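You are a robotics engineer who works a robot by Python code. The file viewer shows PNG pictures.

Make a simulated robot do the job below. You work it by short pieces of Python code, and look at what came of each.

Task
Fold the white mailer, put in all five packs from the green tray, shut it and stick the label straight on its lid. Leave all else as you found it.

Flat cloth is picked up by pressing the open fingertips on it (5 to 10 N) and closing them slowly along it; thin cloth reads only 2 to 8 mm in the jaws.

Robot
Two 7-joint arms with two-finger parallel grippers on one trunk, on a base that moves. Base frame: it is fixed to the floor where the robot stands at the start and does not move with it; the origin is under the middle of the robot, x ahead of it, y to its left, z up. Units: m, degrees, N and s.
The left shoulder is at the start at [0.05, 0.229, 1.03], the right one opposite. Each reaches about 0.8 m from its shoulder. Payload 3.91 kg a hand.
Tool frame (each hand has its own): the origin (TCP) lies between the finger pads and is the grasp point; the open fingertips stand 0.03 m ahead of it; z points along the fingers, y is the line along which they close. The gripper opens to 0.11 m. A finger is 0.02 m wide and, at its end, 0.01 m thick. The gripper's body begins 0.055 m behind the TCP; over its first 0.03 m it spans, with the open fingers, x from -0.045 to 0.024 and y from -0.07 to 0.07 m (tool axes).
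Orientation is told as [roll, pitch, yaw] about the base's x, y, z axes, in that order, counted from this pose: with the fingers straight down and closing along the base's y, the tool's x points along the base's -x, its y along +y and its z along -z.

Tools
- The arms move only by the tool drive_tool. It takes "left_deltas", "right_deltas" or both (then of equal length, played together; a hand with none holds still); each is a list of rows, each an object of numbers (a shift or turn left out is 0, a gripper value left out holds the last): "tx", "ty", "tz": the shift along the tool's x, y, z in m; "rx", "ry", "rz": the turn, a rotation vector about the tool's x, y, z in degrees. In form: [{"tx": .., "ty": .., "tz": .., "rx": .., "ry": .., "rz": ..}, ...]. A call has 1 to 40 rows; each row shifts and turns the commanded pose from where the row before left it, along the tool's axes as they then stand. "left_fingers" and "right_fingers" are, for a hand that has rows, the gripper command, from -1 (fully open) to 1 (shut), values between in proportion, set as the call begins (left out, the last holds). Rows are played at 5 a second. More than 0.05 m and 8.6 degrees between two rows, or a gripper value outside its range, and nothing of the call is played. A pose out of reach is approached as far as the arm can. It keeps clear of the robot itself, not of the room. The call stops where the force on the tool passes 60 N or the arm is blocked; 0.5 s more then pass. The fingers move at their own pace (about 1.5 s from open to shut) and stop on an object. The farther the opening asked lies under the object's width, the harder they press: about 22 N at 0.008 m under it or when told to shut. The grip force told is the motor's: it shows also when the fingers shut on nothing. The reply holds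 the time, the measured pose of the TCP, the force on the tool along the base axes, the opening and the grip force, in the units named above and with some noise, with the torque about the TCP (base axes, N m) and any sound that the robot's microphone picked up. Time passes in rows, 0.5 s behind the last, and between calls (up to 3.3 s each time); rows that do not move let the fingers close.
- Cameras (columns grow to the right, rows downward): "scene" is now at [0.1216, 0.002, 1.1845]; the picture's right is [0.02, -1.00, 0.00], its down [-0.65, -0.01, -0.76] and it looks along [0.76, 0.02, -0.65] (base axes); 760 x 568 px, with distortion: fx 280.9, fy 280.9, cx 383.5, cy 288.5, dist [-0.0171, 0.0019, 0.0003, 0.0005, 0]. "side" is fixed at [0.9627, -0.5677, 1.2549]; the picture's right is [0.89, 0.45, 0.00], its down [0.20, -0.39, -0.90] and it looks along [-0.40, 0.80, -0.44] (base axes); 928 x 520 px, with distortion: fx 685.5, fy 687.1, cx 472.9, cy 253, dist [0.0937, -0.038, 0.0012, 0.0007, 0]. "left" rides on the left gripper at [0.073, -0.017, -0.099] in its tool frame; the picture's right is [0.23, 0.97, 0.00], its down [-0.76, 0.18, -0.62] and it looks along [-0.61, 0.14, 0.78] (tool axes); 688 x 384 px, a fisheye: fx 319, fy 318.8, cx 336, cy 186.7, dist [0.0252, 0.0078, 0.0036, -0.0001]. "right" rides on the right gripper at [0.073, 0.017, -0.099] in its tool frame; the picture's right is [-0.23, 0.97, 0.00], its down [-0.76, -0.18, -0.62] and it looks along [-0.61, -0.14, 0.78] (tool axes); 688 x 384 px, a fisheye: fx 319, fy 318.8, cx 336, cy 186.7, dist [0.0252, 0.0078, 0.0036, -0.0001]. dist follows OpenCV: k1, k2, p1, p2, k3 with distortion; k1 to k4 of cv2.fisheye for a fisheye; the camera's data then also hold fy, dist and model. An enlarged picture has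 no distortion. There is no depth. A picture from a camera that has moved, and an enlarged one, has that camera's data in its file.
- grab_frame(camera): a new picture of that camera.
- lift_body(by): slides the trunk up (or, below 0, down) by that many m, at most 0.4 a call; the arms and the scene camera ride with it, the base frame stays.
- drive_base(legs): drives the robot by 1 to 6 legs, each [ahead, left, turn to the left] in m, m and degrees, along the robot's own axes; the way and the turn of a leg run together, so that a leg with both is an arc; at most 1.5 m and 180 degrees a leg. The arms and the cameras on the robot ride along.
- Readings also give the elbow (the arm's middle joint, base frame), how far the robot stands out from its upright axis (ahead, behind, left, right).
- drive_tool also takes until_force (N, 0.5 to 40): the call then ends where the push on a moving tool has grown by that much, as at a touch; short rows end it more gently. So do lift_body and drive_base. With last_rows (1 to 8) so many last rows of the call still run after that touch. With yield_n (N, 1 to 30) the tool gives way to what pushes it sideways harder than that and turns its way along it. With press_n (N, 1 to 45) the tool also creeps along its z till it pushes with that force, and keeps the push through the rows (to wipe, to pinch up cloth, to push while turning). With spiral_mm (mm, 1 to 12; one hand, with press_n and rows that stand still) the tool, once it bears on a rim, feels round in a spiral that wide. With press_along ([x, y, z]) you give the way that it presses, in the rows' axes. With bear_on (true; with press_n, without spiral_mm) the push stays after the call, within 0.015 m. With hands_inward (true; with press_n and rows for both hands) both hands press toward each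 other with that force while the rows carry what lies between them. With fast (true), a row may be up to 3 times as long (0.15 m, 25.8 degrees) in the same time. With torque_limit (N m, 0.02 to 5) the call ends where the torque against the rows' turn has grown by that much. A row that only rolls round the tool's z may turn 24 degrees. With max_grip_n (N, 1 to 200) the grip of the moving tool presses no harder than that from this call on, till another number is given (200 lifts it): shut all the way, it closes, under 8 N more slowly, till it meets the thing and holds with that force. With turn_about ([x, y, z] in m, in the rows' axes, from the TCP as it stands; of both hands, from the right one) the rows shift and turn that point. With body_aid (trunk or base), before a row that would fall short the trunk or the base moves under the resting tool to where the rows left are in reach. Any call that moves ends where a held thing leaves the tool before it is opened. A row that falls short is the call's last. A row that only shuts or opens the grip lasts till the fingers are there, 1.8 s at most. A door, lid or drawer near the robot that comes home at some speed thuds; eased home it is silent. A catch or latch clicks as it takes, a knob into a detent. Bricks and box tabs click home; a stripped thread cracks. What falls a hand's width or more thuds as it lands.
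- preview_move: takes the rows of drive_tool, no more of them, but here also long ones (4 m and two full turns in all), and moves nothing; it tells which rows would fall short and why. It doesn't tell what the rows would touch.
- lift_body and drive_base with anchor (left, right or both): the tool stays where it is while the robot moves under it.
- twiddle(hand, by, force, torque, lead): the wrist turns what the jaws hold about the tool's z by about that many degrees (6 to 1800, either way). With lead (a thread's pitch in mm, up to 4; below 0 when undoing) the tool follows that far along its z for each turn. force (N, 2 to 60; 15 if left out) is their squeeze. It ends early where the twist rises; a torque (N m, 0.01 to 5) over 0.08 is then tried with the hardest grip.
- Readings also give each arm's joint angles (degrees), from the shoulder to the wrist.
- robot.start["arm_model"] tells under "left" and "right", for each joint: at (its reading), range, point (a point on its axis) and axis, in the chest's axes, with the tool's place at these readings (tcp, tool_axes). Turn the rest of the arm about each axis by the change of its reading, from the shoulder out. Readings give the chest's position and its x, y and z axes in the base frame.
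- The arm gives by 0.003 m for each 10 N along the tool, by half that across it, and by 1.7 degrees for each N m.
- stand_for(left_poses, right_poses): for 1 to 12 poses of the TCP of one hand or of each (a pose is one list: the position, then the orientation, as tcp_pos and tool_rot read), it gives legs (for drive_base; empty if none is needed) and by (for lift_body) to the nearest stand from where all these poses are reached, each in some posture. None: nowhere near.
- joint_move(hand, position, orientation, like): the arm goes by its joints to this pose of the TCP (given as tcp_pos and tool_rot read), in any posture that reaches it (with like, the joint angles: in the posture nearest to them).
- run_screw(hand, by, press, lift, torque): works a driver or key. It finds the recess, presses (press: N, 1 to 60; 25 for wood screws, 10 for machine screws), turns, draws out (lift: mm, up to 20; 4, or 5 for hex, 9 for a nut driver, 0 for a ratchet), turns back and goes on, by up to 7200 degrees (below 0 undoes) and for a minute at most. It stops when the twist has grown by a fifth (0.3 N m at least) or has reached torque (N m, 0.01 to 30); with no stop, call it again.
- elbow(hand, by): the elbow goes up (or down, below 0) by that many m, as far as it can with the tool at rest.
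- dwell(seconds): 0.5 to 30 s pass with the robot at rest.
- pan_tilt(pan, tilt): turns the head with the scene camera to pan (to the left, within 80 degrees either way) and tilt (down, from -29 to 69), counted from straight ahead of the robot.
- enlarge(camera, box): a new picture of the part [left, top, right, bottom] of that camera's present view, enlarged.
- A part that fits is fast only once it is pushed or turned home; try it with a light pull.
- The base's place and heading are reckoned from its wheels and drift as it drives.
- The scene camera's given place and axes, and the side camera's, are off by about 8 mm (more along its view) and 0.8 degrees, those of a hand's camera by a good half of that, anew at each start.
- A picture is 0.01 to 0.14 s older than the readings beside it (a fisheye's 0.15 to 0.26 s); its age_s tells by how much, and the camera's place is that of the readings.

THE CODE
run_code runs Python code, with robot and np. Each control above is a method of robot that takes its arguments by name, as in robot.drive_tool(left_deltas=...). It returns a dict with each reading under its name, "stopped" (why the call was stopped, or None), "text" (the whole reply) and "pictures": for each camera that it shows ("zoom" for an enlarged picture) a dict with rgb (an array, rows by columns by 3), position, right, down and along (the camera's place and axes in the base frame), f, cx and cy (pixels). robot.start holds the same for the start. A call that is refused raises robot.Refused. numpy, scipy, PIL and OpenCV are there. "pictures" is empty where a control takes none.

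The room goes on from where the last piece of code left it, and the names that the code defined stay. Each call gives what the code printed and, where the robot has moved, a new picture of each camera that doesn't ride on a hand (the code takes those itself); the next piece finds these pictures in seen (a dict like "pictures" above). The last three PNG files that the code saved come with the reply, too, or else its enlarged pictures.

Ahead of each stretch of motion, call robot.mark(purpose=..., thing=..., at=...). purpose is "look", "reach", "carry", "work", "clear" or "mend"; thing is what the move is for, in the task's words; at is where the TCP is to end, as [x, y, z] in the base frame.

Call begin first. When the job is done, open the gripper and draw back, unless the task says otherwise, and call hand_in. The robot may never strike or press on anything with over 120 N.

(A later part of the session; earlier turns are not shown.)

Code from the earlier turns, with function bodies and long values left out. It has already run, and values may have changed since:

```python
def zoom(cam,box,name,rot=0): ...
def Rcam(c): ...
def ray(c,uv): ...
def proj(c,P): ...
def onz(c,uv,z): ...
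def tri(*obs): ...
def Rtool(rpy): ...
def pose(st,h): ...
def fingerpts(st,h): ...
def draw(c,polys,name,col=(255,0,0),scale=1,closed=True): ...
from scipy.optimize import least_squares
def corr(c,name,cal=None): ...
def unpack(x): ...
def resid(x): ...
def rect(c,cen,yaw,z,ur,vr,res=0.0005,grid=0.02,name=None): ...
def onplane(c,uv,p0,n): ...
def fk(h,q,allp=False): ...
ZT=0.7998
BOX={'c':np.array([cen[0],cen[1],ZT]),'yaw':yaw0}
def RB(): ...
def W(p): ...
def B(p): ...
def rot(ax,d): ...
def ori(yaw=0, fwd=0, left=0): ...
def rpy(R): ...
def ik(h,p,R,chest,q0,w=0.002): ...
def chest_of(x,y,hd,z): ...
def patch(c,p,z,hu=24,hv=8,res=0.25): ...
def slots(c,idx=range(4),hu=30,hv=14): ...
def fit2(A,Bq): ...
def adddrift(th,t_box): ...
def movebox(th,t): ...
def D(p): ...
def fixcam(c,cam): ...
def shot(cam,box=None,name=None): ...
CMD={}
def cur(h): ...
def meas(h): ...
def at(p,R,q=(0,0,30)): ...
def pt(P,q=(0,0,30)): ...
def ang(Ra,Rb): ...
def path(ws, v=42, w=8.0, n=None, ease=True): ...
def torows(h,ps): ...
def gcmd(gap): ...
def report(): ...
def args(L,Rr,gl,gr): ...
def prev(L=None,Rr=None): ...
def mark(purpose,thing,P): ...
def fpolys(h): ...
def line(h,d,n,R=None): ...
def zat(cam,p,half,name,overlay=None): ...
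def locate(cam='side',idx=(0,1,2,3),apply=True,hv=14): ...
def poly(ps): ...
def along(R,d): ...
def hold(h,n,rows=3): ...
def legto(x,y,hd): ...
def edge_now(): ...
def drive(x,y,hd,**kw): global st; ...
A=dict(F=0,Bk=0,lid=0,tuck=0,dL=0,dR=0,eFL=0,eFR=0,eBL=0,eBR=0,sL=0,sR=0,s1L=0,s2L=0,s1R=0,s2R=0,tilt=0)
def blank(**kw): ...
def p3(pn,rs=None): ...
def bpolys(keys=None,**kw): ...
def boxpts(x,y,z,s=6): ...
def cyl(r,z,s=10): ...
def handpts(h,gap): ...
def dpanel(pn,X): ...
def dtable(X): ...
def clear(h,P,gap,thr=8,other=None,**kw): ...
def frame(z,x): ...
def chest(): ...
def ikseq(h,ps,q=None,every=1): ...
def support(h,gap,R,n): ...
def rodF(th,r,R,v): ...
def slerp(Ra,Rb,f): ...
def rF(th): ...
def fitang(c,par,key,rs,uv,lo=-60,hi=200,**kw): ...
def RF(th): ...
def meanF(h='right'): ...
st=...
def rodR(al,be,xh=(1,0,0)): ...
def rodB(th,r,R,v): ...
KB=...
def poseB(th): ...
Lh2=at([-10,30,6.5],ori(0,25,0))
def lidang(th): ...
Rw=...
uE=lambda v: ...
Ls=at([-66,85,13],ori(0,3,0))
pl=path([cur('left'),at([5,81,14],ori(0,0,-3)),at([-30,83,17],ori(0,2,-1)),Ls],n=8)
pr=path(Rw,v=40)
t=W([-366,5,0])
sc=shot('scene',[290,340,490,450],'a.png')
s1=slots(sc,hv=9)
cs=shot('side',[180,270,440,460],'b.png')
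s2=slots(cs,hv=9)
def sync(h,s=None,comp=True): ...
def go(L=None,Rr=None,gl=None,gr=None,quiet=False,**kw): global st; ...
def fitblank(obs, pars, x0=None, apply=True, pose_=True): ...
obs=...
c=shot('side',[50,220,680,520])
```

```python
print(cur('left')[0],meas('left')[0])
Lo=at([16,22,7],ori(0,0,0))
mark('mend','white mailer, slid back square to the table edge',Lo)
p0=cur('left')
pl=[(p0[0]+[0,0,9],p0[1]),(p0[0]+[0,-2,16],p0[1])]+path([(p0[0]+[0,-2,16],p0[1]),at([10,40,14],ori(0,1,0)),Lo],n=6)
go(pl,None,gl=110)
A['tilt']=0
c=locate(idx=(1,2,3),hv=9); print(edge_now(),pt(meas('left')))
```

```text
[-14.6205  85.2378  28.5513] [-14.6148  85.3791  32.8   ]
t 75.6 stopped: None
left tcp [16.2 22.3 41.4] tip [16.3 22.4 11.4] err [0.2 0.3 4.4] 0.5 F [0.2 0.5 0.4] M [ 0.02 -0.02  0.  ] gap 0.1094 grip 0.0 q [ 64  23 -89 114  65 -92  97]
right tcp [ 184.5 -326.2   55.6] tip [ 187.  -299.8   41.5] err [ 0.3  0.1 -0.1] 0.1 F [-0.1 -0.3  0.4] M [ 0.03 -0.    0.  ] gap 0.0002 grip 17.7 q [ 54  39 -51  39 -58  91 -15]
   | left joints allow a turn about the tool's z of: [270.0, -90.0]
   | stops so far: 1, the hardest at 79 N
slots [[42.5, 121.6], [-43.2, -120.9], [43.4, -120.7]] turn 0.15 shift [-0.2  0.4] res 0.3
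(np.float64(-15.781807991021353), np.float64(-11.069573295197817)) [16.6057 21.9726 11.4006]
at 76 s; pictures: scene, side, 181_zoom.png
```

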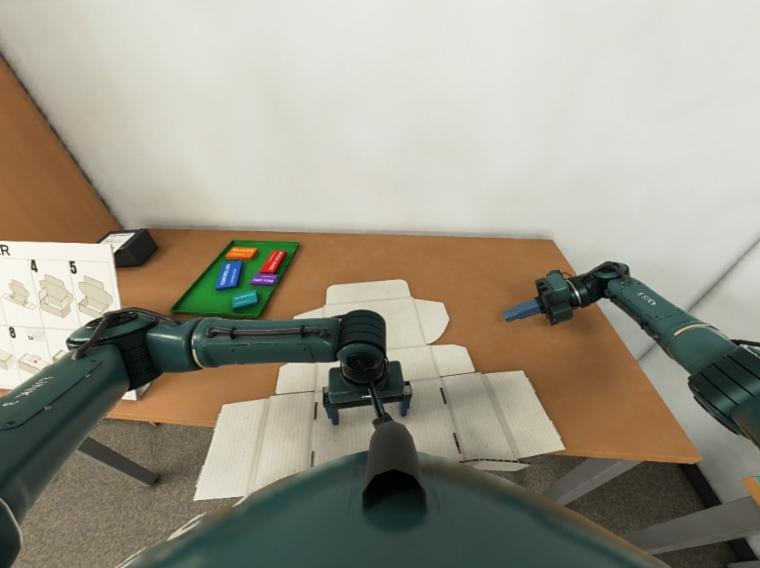

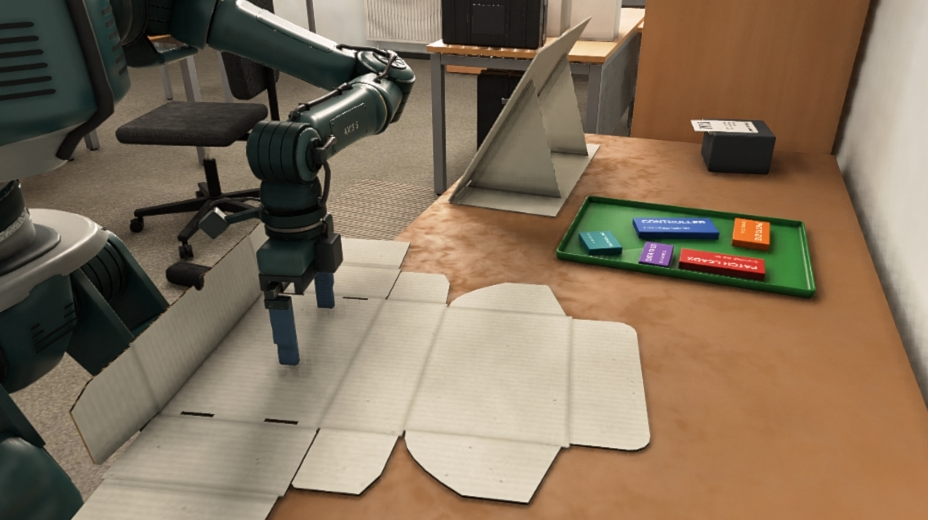

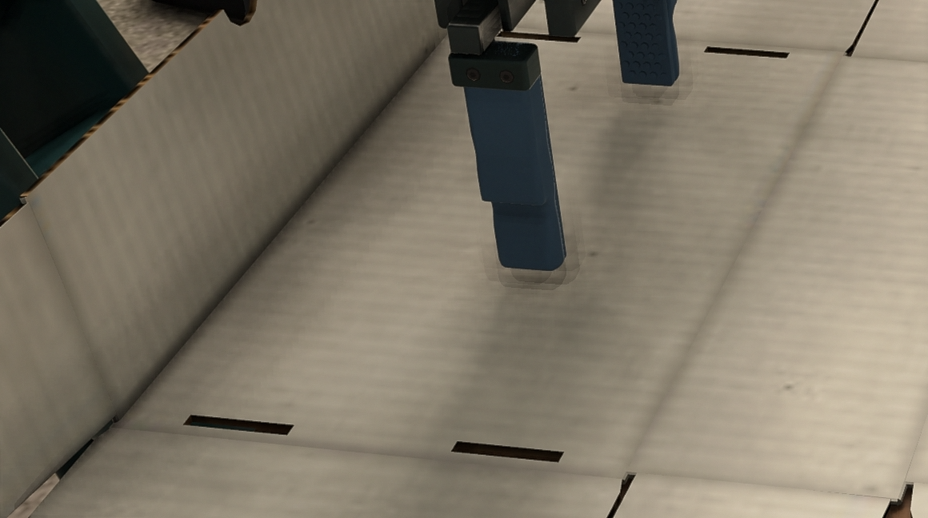

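```python
sync('left'); Ls=(cur('left')[0],ori(0,0,0))
Ls=at([16.5,22,3],ori(0,0,0))
ue,rel=edge_now(); ctr=(53+ue)*rot('z',rel)[:,0]; print(ctr,rel)
N=12; pl=[at([16.5,22,5],Ls[1]),Ls,Ls,Ls]
for i in range(1,N+1):
    f=i/N; Rz=rot('z',(rel-1)*f); pl.append((ctr*f*1.05+Rz@Ls[0],Rz@Ls[1]))
mark('mend','white mailer, slid back square to the table edge',pl[-1])
go(pl,None,press_n=14)
movebox(rel,ctr[:2]); c=locate(idx=(1,2,3),hv=14); print(edge_now(),pt(meas('left')),B([*st['robot x, y, heading'][:2],ZT]))
```

```text
[36.5257 -7.1459  0.    ] -11.069573295197817
t 79.3 stopped: None
left tcp [56.  11.1 34. ] tip [55.9 11.1  4. ] err [-3.1  0.5  1. ] 0.2 F [-5.7  1.  15.1] M [0.47 0.04 0.15] gap 0.1096 grip 0.1 q [ 66  21 -88 104  67 -88  78]
right tcp [ 183.1 -326.8   56.2] tip [ 185.7 -300.5   42.1] err [-0.4  0.3  0.5] 0.1 F [0.1 0.1 0.1] M [0.   0.   0.02] gap 0.0002 grip 17.0 q [ 54  39 -51  39 -58  91 -15]
   | left joints allow a turn about the tool's z of: [250.0, -110.0]
   | stops so far: 1, the hardest at 79 N
slots [[23.6, 125.5], [-36.4, -126.5], [49.4, -115.3]] turn 6.2 shift [-6.4 -0.2] res 1.2
(np.float64(-46.56376271148428), np.float64(-6.196524070732764)) [24.122  19.3113  4.0002] [-353.3193    6.582     0.    ]
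at 79 s; pictures: scene, side, 185_zoom.png
```

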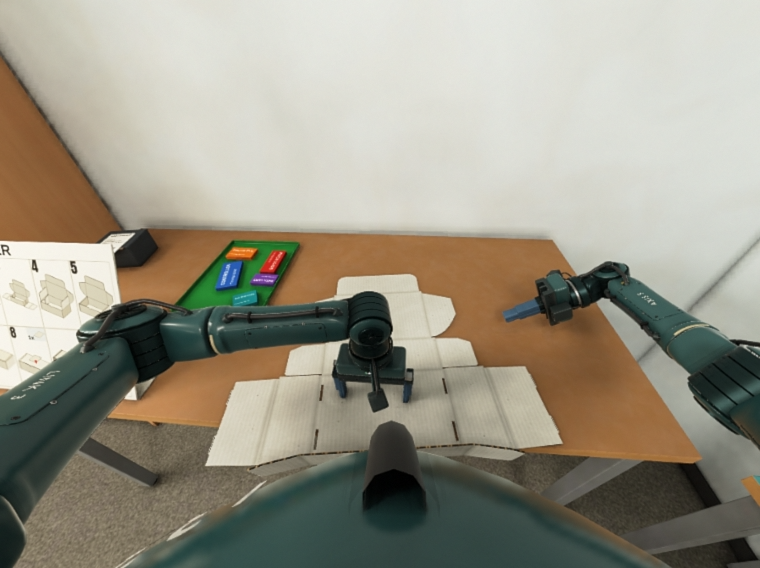

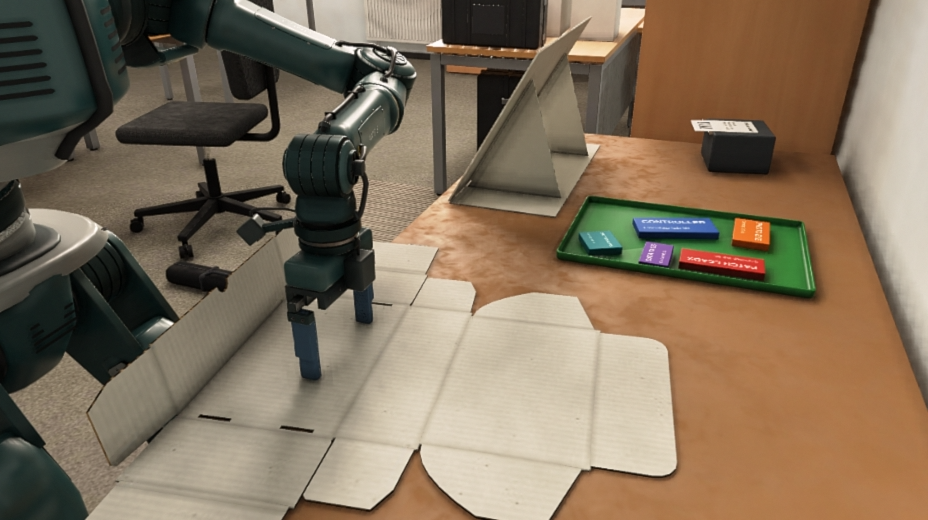

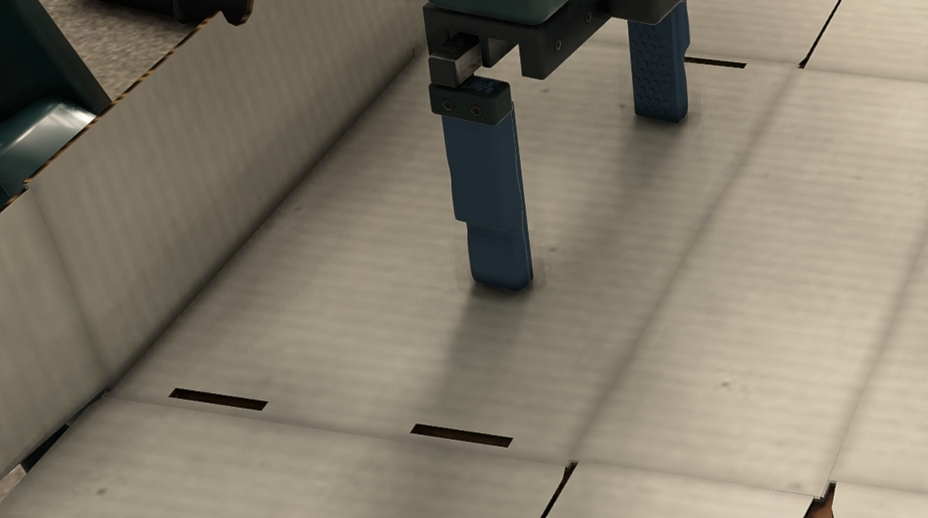

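```python
c=locate(idx=(2,3),hv=8); print(edge_now())
p,R=cur('left'); R=rot('u',0.7)@R
pl=[(p,R)]+[(p+np.array([5,0,0])*i/9,rot('z',-9*i/9)@R) for i in range(1,10)]
go(pl,None,press_n=14)
movebox(-5,[3,2]); c=locate(idx=(2,3),hv=10); print(edge_now(),pt(meas('left')),rpy(meas('left')[1]),B([*st['robot x, y, heading'][:2],ZT]))
```

```text
slots [[-43.4, -122.4], [43.0, -120.5]] turn 1.24 shift [-2.9 -0.3] res 0.2
(np.float64(-43.84684509871792), np.float64(-7.437616318609516))
t 81.6 stopped: None
left tcp [35.7 18.4 34.2] tip [35.8 18.3  4.2] err [ 2.4 -0.6  4.7] 0.9 F [-0.4 -2.1 13.2] M [-0.01  0.08  0.54] gap 0.1097 grip 0.1 q [ 67  21 -89 103  67 -88  69]
right tcp [ 176.2 -310.4   55.7] tip [ 177.1 -283.9   41.6] err [-0.1  0.1  0. ] 0.1 F [-0.2 -0.1 -0.1] M [ 0.   -0.02  0.02] gap 0.0002 grip 16.8 q [ 54  39 -51  39 -58  91 -15]
   | left joints allow a turn about the tool's z of: [240.0, -120.0]
   | stops so far: 1, the hardest at 79 N
slots [[-35.3, -125.9], [50.9, -119.2]] turn 4.45 shift [-1.6 -1.8] res 0.2
(np.float64(-45.01051310594521), np.float64(-6.886724360386754)) [34.3251 18.2778  4.2   ] [  0.      -0.1    -16.3419] [-351.6143   10.6924    0.    ]
at 82 s; pictures: scene, side, 188_zoom.png, 191_zoom.png
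```

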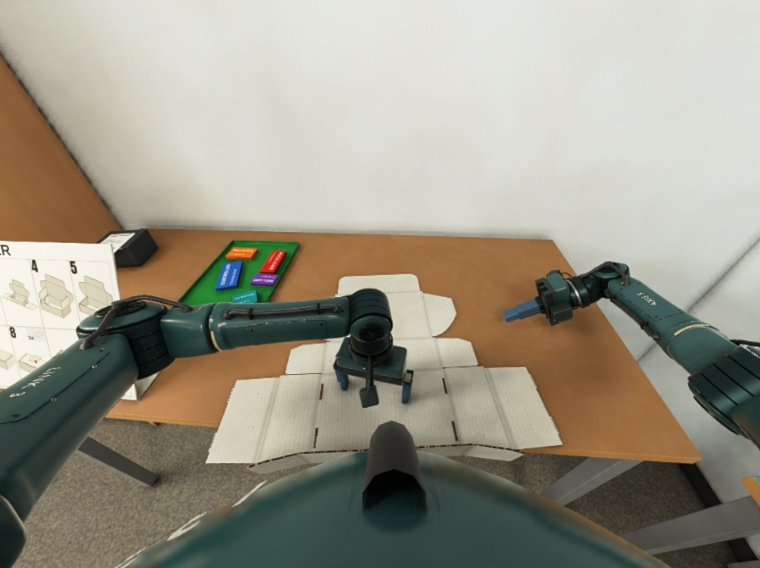

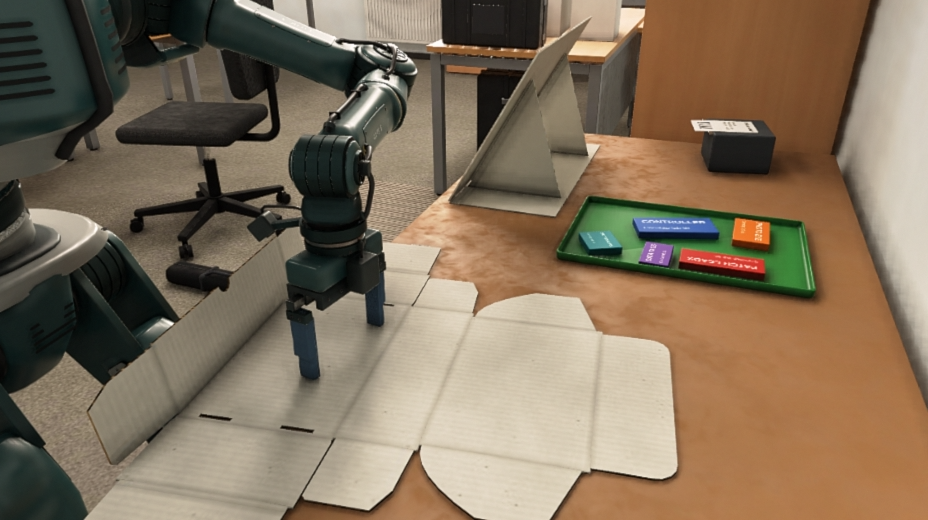

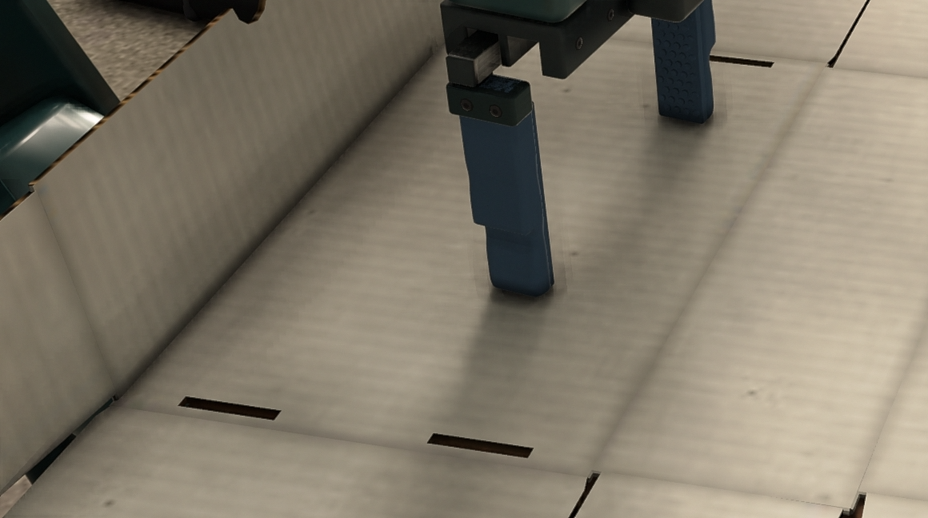

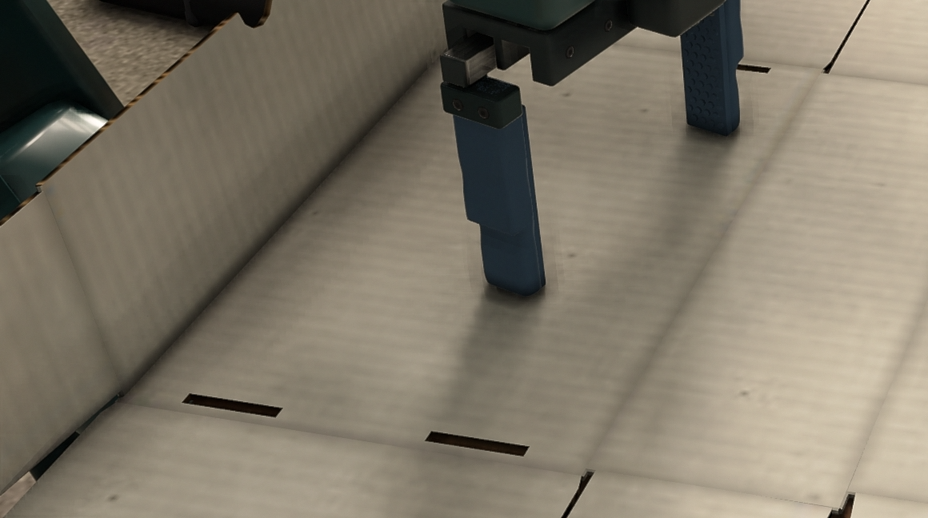

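```python
ue,rel=edge_now()
Rs=ori(rel,0,0); Ls=at([-57,25,7],Rs)
p0=cur('left')
pl=[(p0[0]+[0,0,9],p0[1])]+path([(p0[0]+[0,0,9],p0[1]),at([10,20,17],slerp(p0[1],Rs,0.4)),at([-45,24,15],Rs),Ls],n=6)
pr=path([cur('right'),at([182,-222,20],rodR(0,28))],n=7)
print(clear('left',Ls,110),clear('right',pr[-1],0,thr=12))
mark('reach','white mailer, tipped up over the table edge',Ls)
go(pl,pr)
```

```text
['f-/base 4', 'f-/F 6', 'f+/base 4'] ['f+/table 11', 'body/table 7']
t 84.0 stopped: None
left tcp [-57.8  27.1  34.2] tip [-58.   27.1   4.2] err [-0.8  2.1 -2.8] 0.4 F [ 0.3 -0.4 -1.2] M [ 0.   -0.02  0.  ] gap 0.1097 grip 0.1 q [ 62  23 -91 120  62 -93  93]
right tcp [ 181.1 -249.2   35.2] tip [ 181.1 -222.7   21. ] err [-0.9 -0.7  1.1] 0.2 F [-0.2  0.5  0.2] M [-0.    0.02  0.  ] gap 0.0002 grip 17.7 q [ 51  35 -52  45 -58  84 -12]
   | left joints allow a turn about the tool's z of: [280.0, -90.0]
   | right joints allow a turn about the tool's z of: [190.0, -160.0]
   | stops so far: 1, the hardest at 79 N
at 84 s; pictures: scene, side
```

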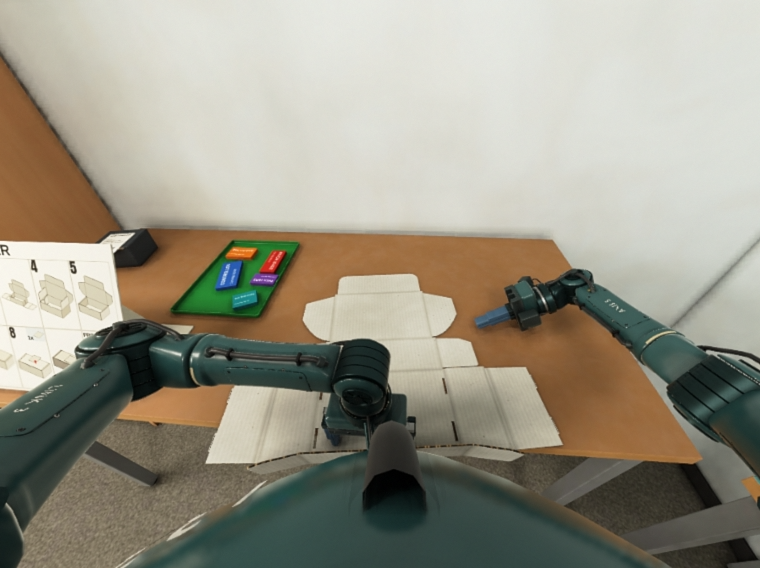

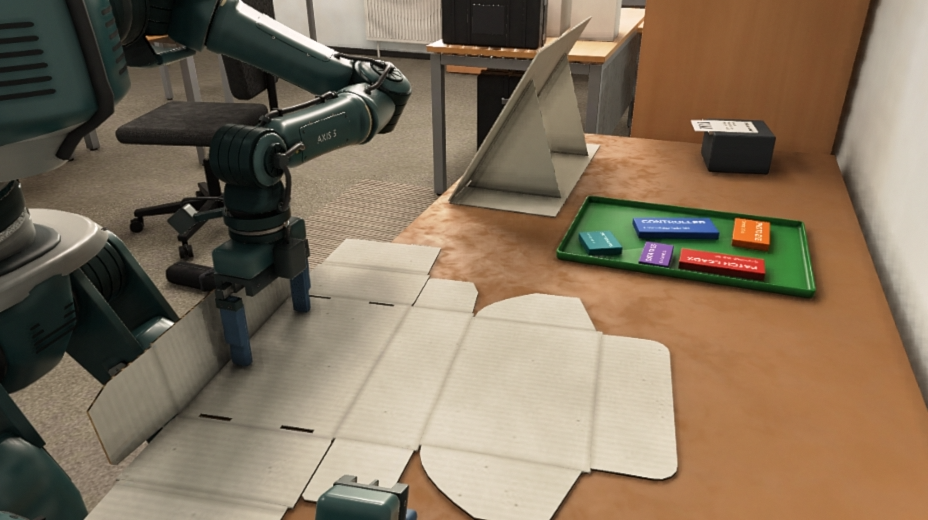

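```python
sync('left'); p,R=cur('left'); R=Rs; ax=rot('z',rel)[:,1]; piv=np.array([ue,0,0]); p=p+[0,0,-2.5]
pl=[(p,R)]*2
for t_ in (2,4.5,7,9.5,12,14,15,15):
    Rt=rot(ax,-t_); pl.append((piv+Rt@(p-piv),Rt@R))
mark('work','white mailer, tipped up over the table edge',pl[-1])
go(pl,None,press_n=14)
c=shot('side',[50,200,720,520]); draw(c,bpolys(tilt=15),'a.png');
```

```text
t 86.2 stopped: None
left tcp [-65.5  26.9  28.4] tip [-57.6  25.8  -0.5] err [-0.1 -1.2  1.9] 0.4 F [-1.3  1.8 15. ] M [-0.07 -0.11  0.02] gap 0.11 grip 0.5 q [ 60  22 -98 128  41 -96 102]
right tcp [ 180.8 -249.    36.2] tip [ 180.8 -222.6   22. ] err [-1.2 -0.5  2.1] 0.2 F [ 0.5 -0.   0.9] M [ 0.03 -0.01 -0.01] gap 0.0002 grip 17.3 q [ 51  35 -52  45 -58  84 -12]
   | left joints allow a turn about the tool's z of: [290.0, -120.0]
   | stops so far: 1, the hardest at 79 N
at 86 s; pictures: scene, side, a.png
```

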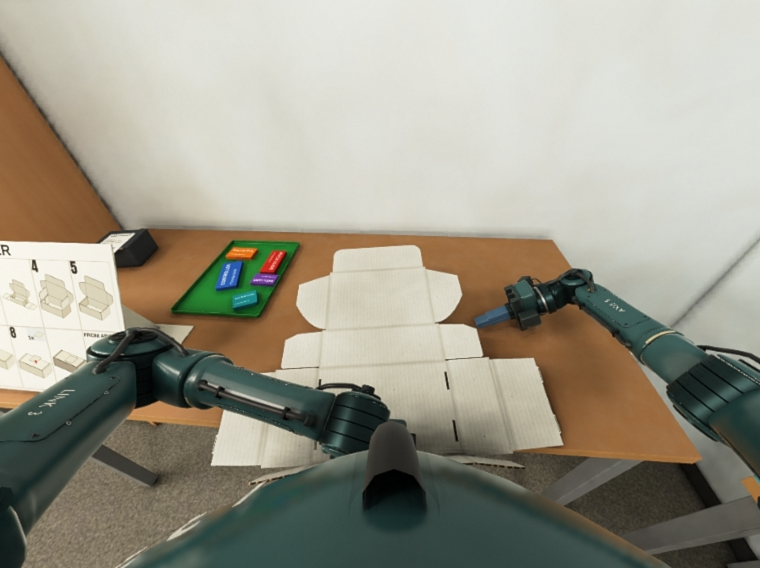

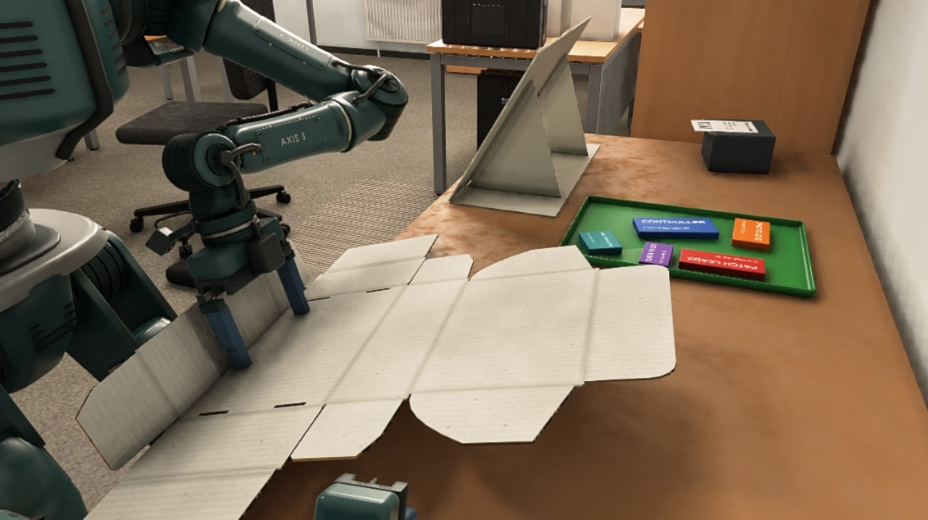

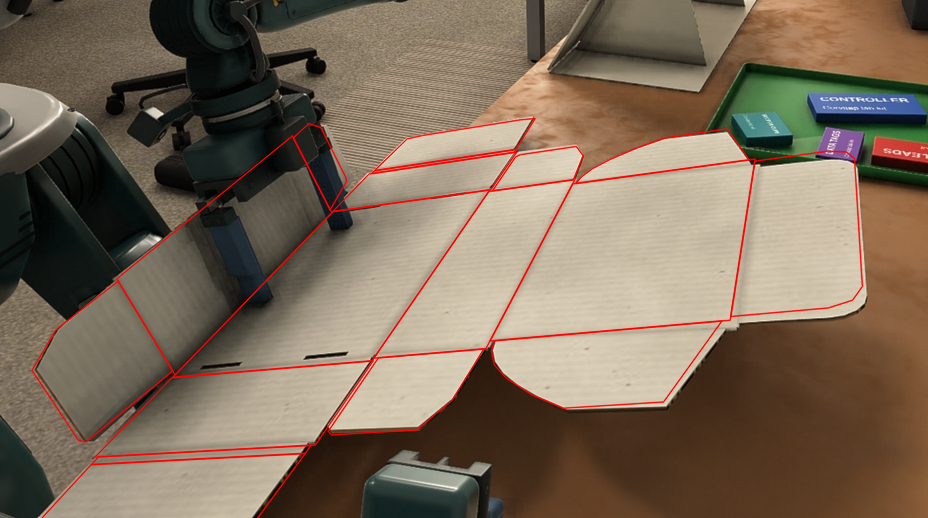

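```python
Pin=at([186,-123,25],rodR(0,27))
print(clear('right',Pin,0,tilt=14.5))
mark('reach','back wall of the white mailer',Pin)
go(None,path([cur('right'),Pin],v=28),quiet=True)
p0=cur('left'); Rl=ori(0,28,0)
Lh2=at([0,20,20],Rl)
pl=[(p0[0]+[1,0,5],p0[1]),(p0[0]+[3,0,11],p0[1]),(p0[0]+[8,0,17],p0[1])]; pl+=path([pl[-1],at([-20,22,22],ori(-2,23,0)),Lh2],n=4)
for P in pl[2:]: print(np.round(pt(P)),clear('left',P,110,tilt=9.5))
mark('reach','white mailer, held down on its floor',Lh2)
go(pl,None)
c=shot('side',[50,200,720,520]); draw(c,bpolys(tilt=9),'a.png');
```

```text
['f-/dR 0', 'body/eBR 6']
[-49.  26.  12.] []
[-41.  24.  17.] []
[-26.  23.  21.] []
[-9. 21. 22.] []
[ 0. 20. 20.] ['f-/base 5', 'f+/base 8']
t 89.5 stopped: None
left tcp [-16.1  20.1  45.9] tip [-2.  20.  19.4] err [-2.   0.1 -0.6] 0.3 F [ 0.1  0.2 -0.5] M [-0.03  0.02  0.02] gap 0.11 grip 0.1 q [  62   20  -98  125   32 -100  107]
right tcp [ 184.4 -151.6   40.1] tip [ 184.5 -124.9   26.4] err [-1.6 -1.9  1.5] 0.1 F [ 0.4  0.3 -1.3] M [ 0.01 -0.04  0.04] gap 0.0002 grip 17.5 q [ 49  31 -54  56 -61  73  -2]
   | left joints allow a turn about the tool's z of: [260.0, -120.0]
   | stops so far: 1, the hardest at 79 N
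at 89 s; pictures: scene, side, a.png
```

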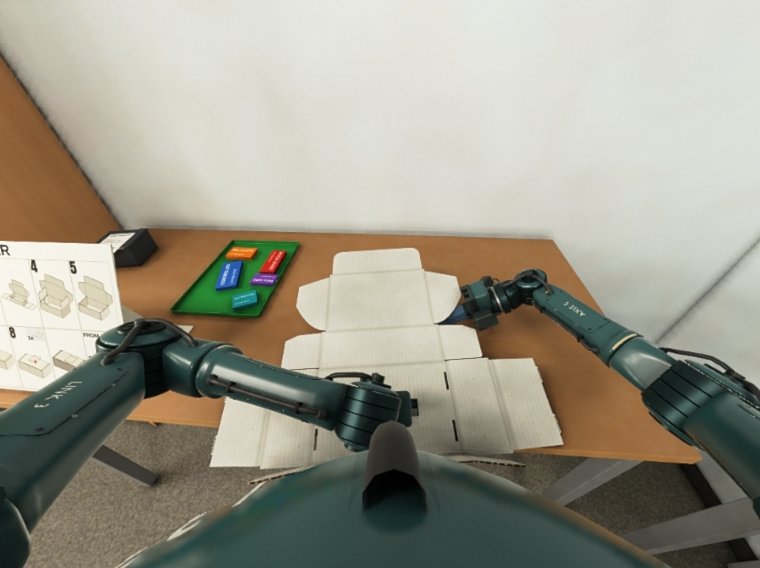

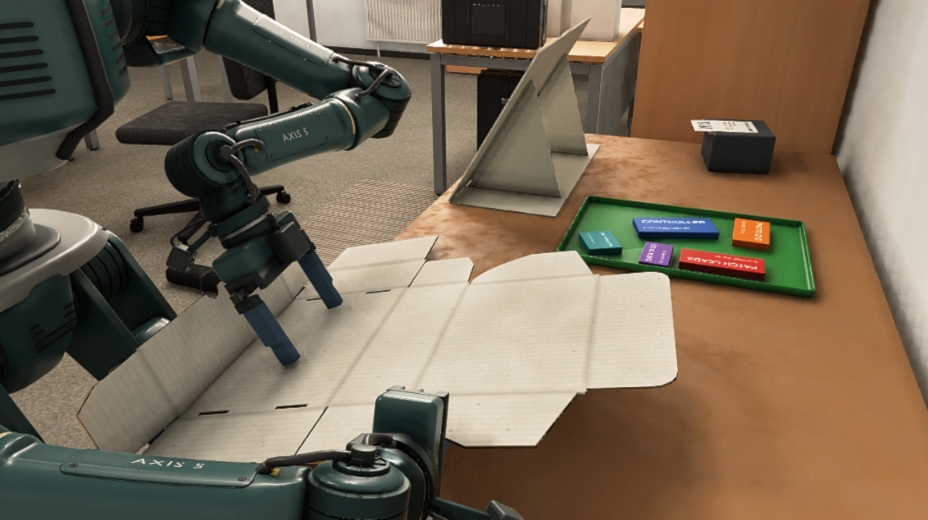

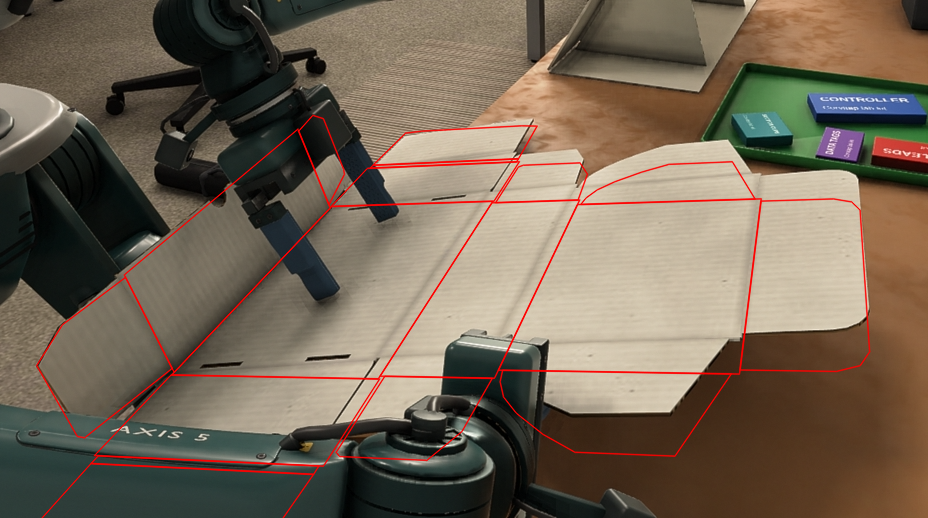

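```python
mark('work','white mailer, held down on its floor',at([0,20,7.5],Rl))
p,R=cur('left'); R=rot('u',0.8)@R
go([(p+[1,0,-2],R),(p+[1.5,0,-5],R),(p+[2,0,-8],R),(p+[2,0,-11],R)]+[(p+[2,0,-11],R)]*3,None,press_n=32,bear_on=True,press_along=along(R,[0,0,-1]))
c=shot('side',[50,200,720,520]); draw(c,bpolys(Bk=25),'a.png');
```

```text
t 91.0 stopped: None
left tcp [-14.2  19.4  34. ] tip [ 0.4 19.4  7.8] err [-2.1 -0.6 -1.5] 1.4 F [-4.2  5.6 33.1] M [-0.02 -0.09  0.01] gap 0.1086 grip 0.0 q [  61   20 -100  123   29  -99  107]
right tcp [ 185.4 -151.7   39. ] tip [ 185.4 -125.    25.2] err [-0.6 -1.9  0.4] 0.4 F [-1.  -0.9 -4.3] M [-0.02 -0.06  0.02] gap 0.0002 grip 17.2 q [ 49  31 -54  56 -61  73  -3]
   | left_mean force: [-3.77, 4.3, 29.95]
   | left_still pressing with: 32
   | right_mean force: [-0.16, -0.97, -4.6]
   | left joints allow a turn about the tool's z of: [330.0, -120.0]
   | stops so far: 1, the hardest at 79 N
at 91 s; pictures: scene, side, a.png
```

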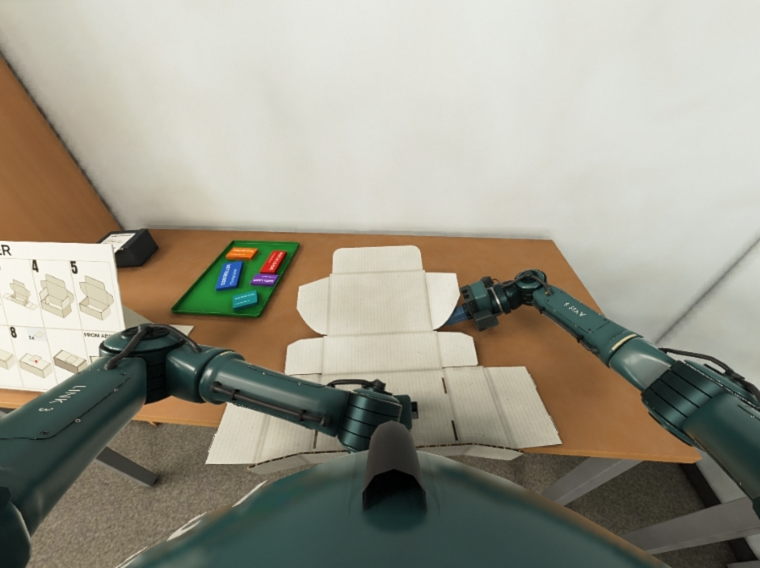

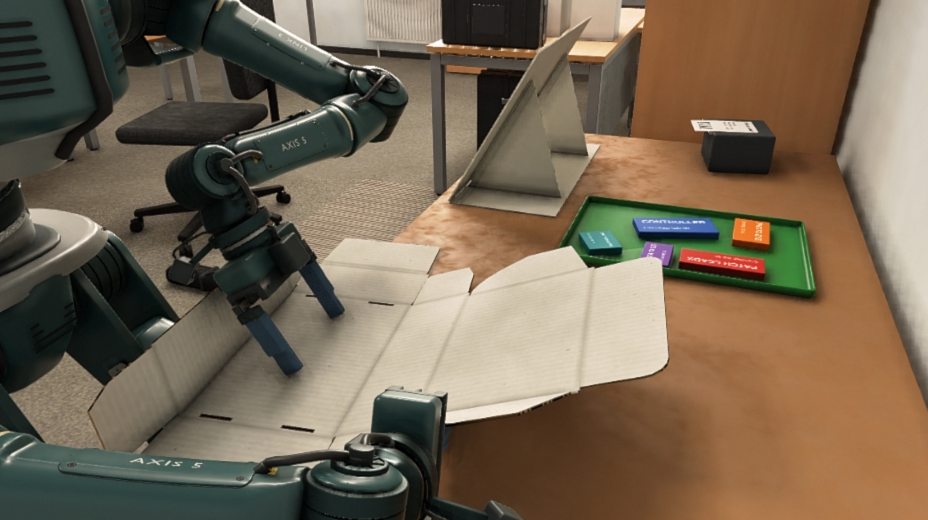

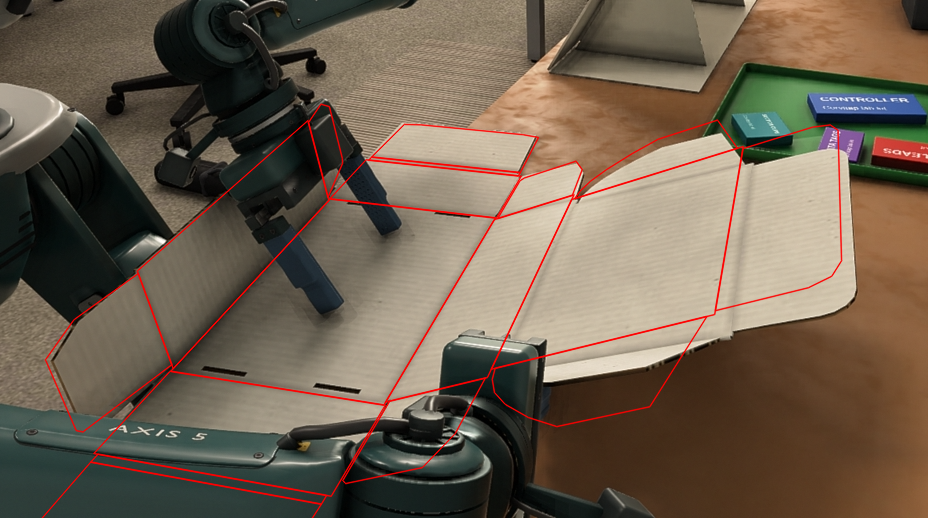

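```python
A.update(eFR=-9,eFL=-12)
Lh2=meas('left')
def lidang(th):
    X=np.concatenate([v for k,v in handpts('left',110).items()])@Lh2[1].T+Lh2[0]; X=X[(np.abs(X[:,1])<116)]
    a=np.radians(th); h=np.array([81+82*np.cos(a),1.5+82*np.sin(a)]); Y=X[:,[0,2]]-h; Y=Y[np.linalg.norm(Y,axis=1)<236]
    an=np.degrees(np.arctan2(Y[:,1],Y[:,0]))%360; return min(0,an.min()-2-th)
KB[1]=[22,107,-124,0,25]; KB[2]=[32,107,-124,0,15]; KB[3]=[45,107,-124,0,5]
ths=[24,29,34,40,46,52,58,63,68,72,76,80,84,88,91,94,97,100,103,106]
ps=[poseB(t) for t in ths]
print([round(ang(a[1],b[1]),1) for a,b in zip([cur('right')]+ps,ps)])
print([(t,round(lidang(t))) for t in(106,120,130,140,145)])
prev(None,ps+[poseB(t) for t in(110,115,120,125,130,135,140,146)])
```

```text
[np.float64(4.0), np.float64(5.0), np.float64(4.5), np.float64(4.6), np.float64(4.2), np.float64(2.2), np.float64(2.2), np.float64(2.8), np.float64(4.4), np.float64(3.5), np.float64(4.7), np.float64(4.7), np.float64(4.7), np.float64(4.7), np.float64(3.5), np.float64(3.6), np.float64(3.5), np.float64(3.5), np.float64(3.5), np.float64(3.5)]
[(106, 0), (120, 0), (130, -13), (140, -30), (145, -41)]
preview: every row is in reach
at 91 s; pictures: scene, side
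```

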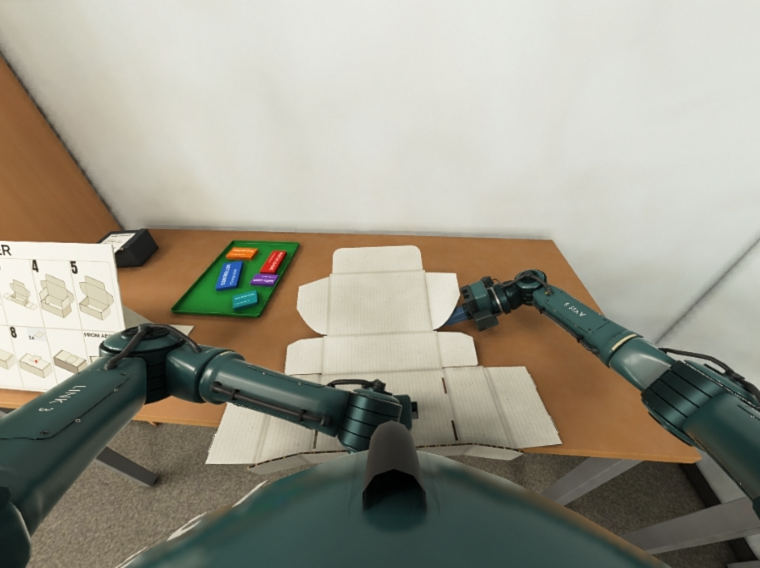

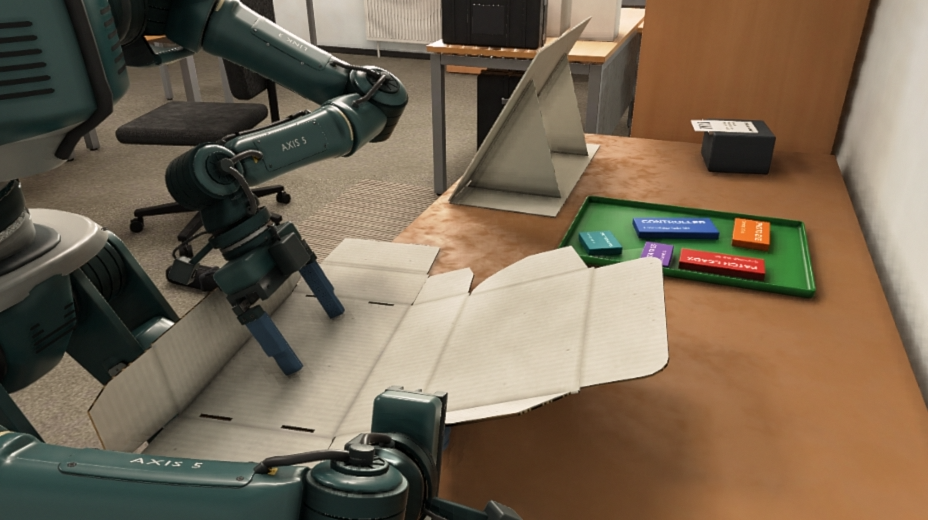

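```python
mark('work','back wall of the white mailer',poseB(145))
go(None,ps[:12])
c=shot('side',[50,50,720,520]); draw(c,bpolys(Bk=80),'a.png');
c=shot('scene',[250,200,600,470]); draw(c,bpolys(Bk=80)+fpolys('right'),'b.png');
```

```text
t 93.8 stopped: None
left tcp [-14.2  19.3  34. ] tip [ 0.4 19.3  7.8] err [-2.9  0.8  9. ] 0.0 F [-2.2  5.3 31.8] M [-0.14 -0.11  0.01] gap 0.1086 grip 0.1 q [  61   20 -100  123   29  -99  107]
right tcp [ 119.2 -153.3  104.4] tip [ 109.  -125.4  100.3] err [-1.8 -4.7  2.3] 0.2 F [ 2.3 -2.2 -0.6] M [ 0.01 -0.01 -0.01] gap 0.0002 grip 17.5 q [ 47  31 -49  56 -47  97  -6]
   | left_still pressing with: 32
   | right joints allow a turn about the tool's z of: [190.0, -170.0]
   | stops so far: 1, the hardest at 79 N
at 94 s; pictures: scene, side, a.png, b.png
```

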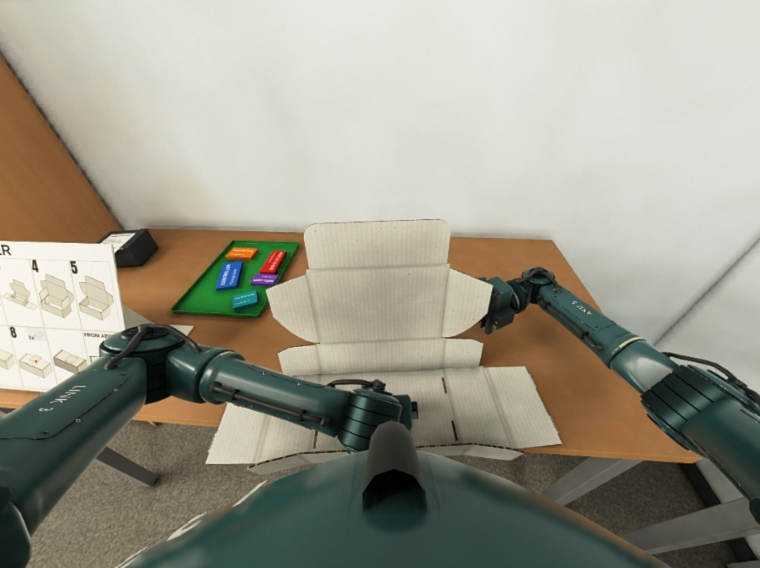

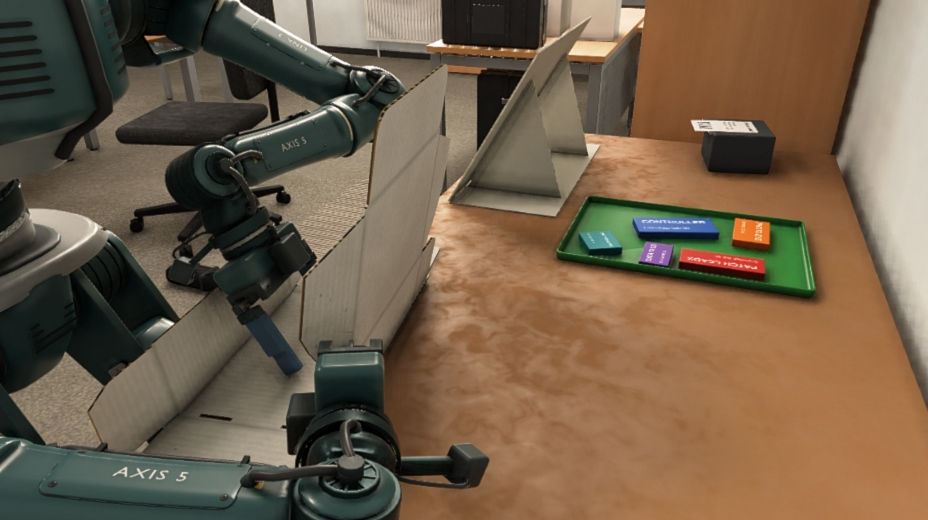

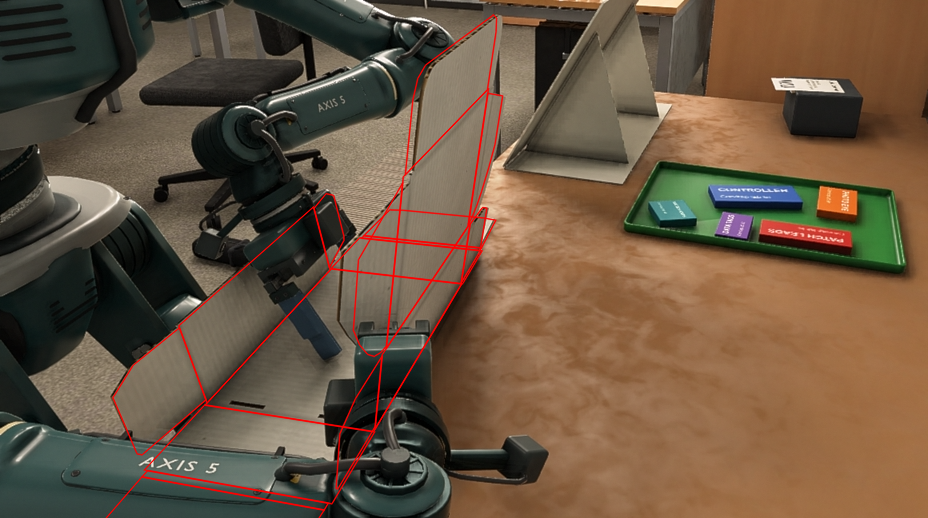

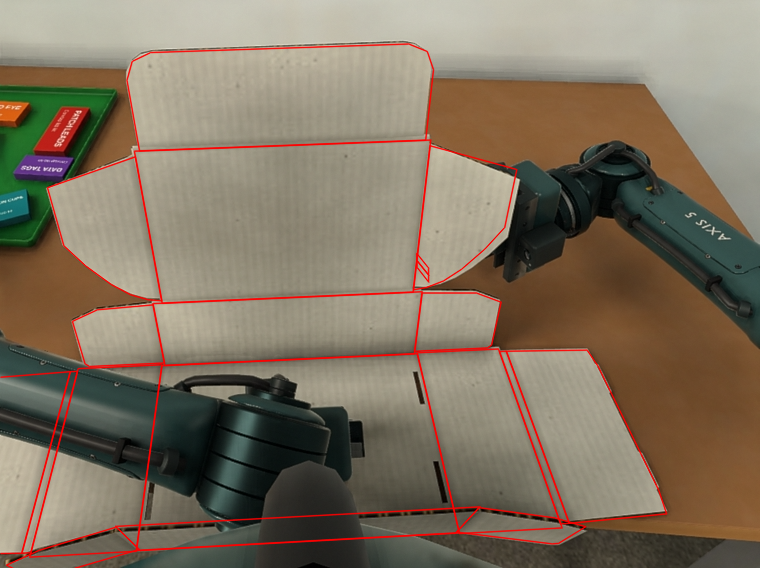

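```python
KB=np.array([[80,100,-121,-20,8],[84,102,-112,-25,11],[90,96,-102,-28,16],[96,80,-96,-30,23],[103,70,-92,-33,30],[115,67,-88,-38,40],[130,66,-85,-45,50],[150,66,-83,-50,57]],float)
ths=[82,84,87,90,93,96,99.5,103,108,114,120,126,126]
go(None,[poseB(t) for t in ths])
c=shot('side',[50,50,720,520]); draw(c,bpolys(['Bk','base','lid','tuck'],Bk=123,lid=-3),'a.png');
```

```text
t 96.7 stopped: None
left tcp [-14.1  19.3  34. ] tip [ 0.4 19.2  7.8] err [-2.8  0.7  9. ] 0.1 F [-3.2  4.8 31.9] M [-0.12 -0.08 -0.07] gap 0.1086 grip 0.1 q [  61   20 -100  123   29  -99  107]
right tcp [  64.6 -105.6   85.7] tip [ 51.  -90.9  63.4] err [ 0.8 -5.   2.8] 0.8 F [ 7.2 -3.4  0.4] M [-0.08 -0.16  0.06] gap 0.0002 grip 16.8 q [ 60  33 -68  84 -73  91  35]
   | left_still pressing with: 32
   | right joints allow a turn about the tool's z of: [140.0, -200.0]
   | stops so far: 1, the hardest at 79 N
at 97 s; pictures: scene, side, a.png
```

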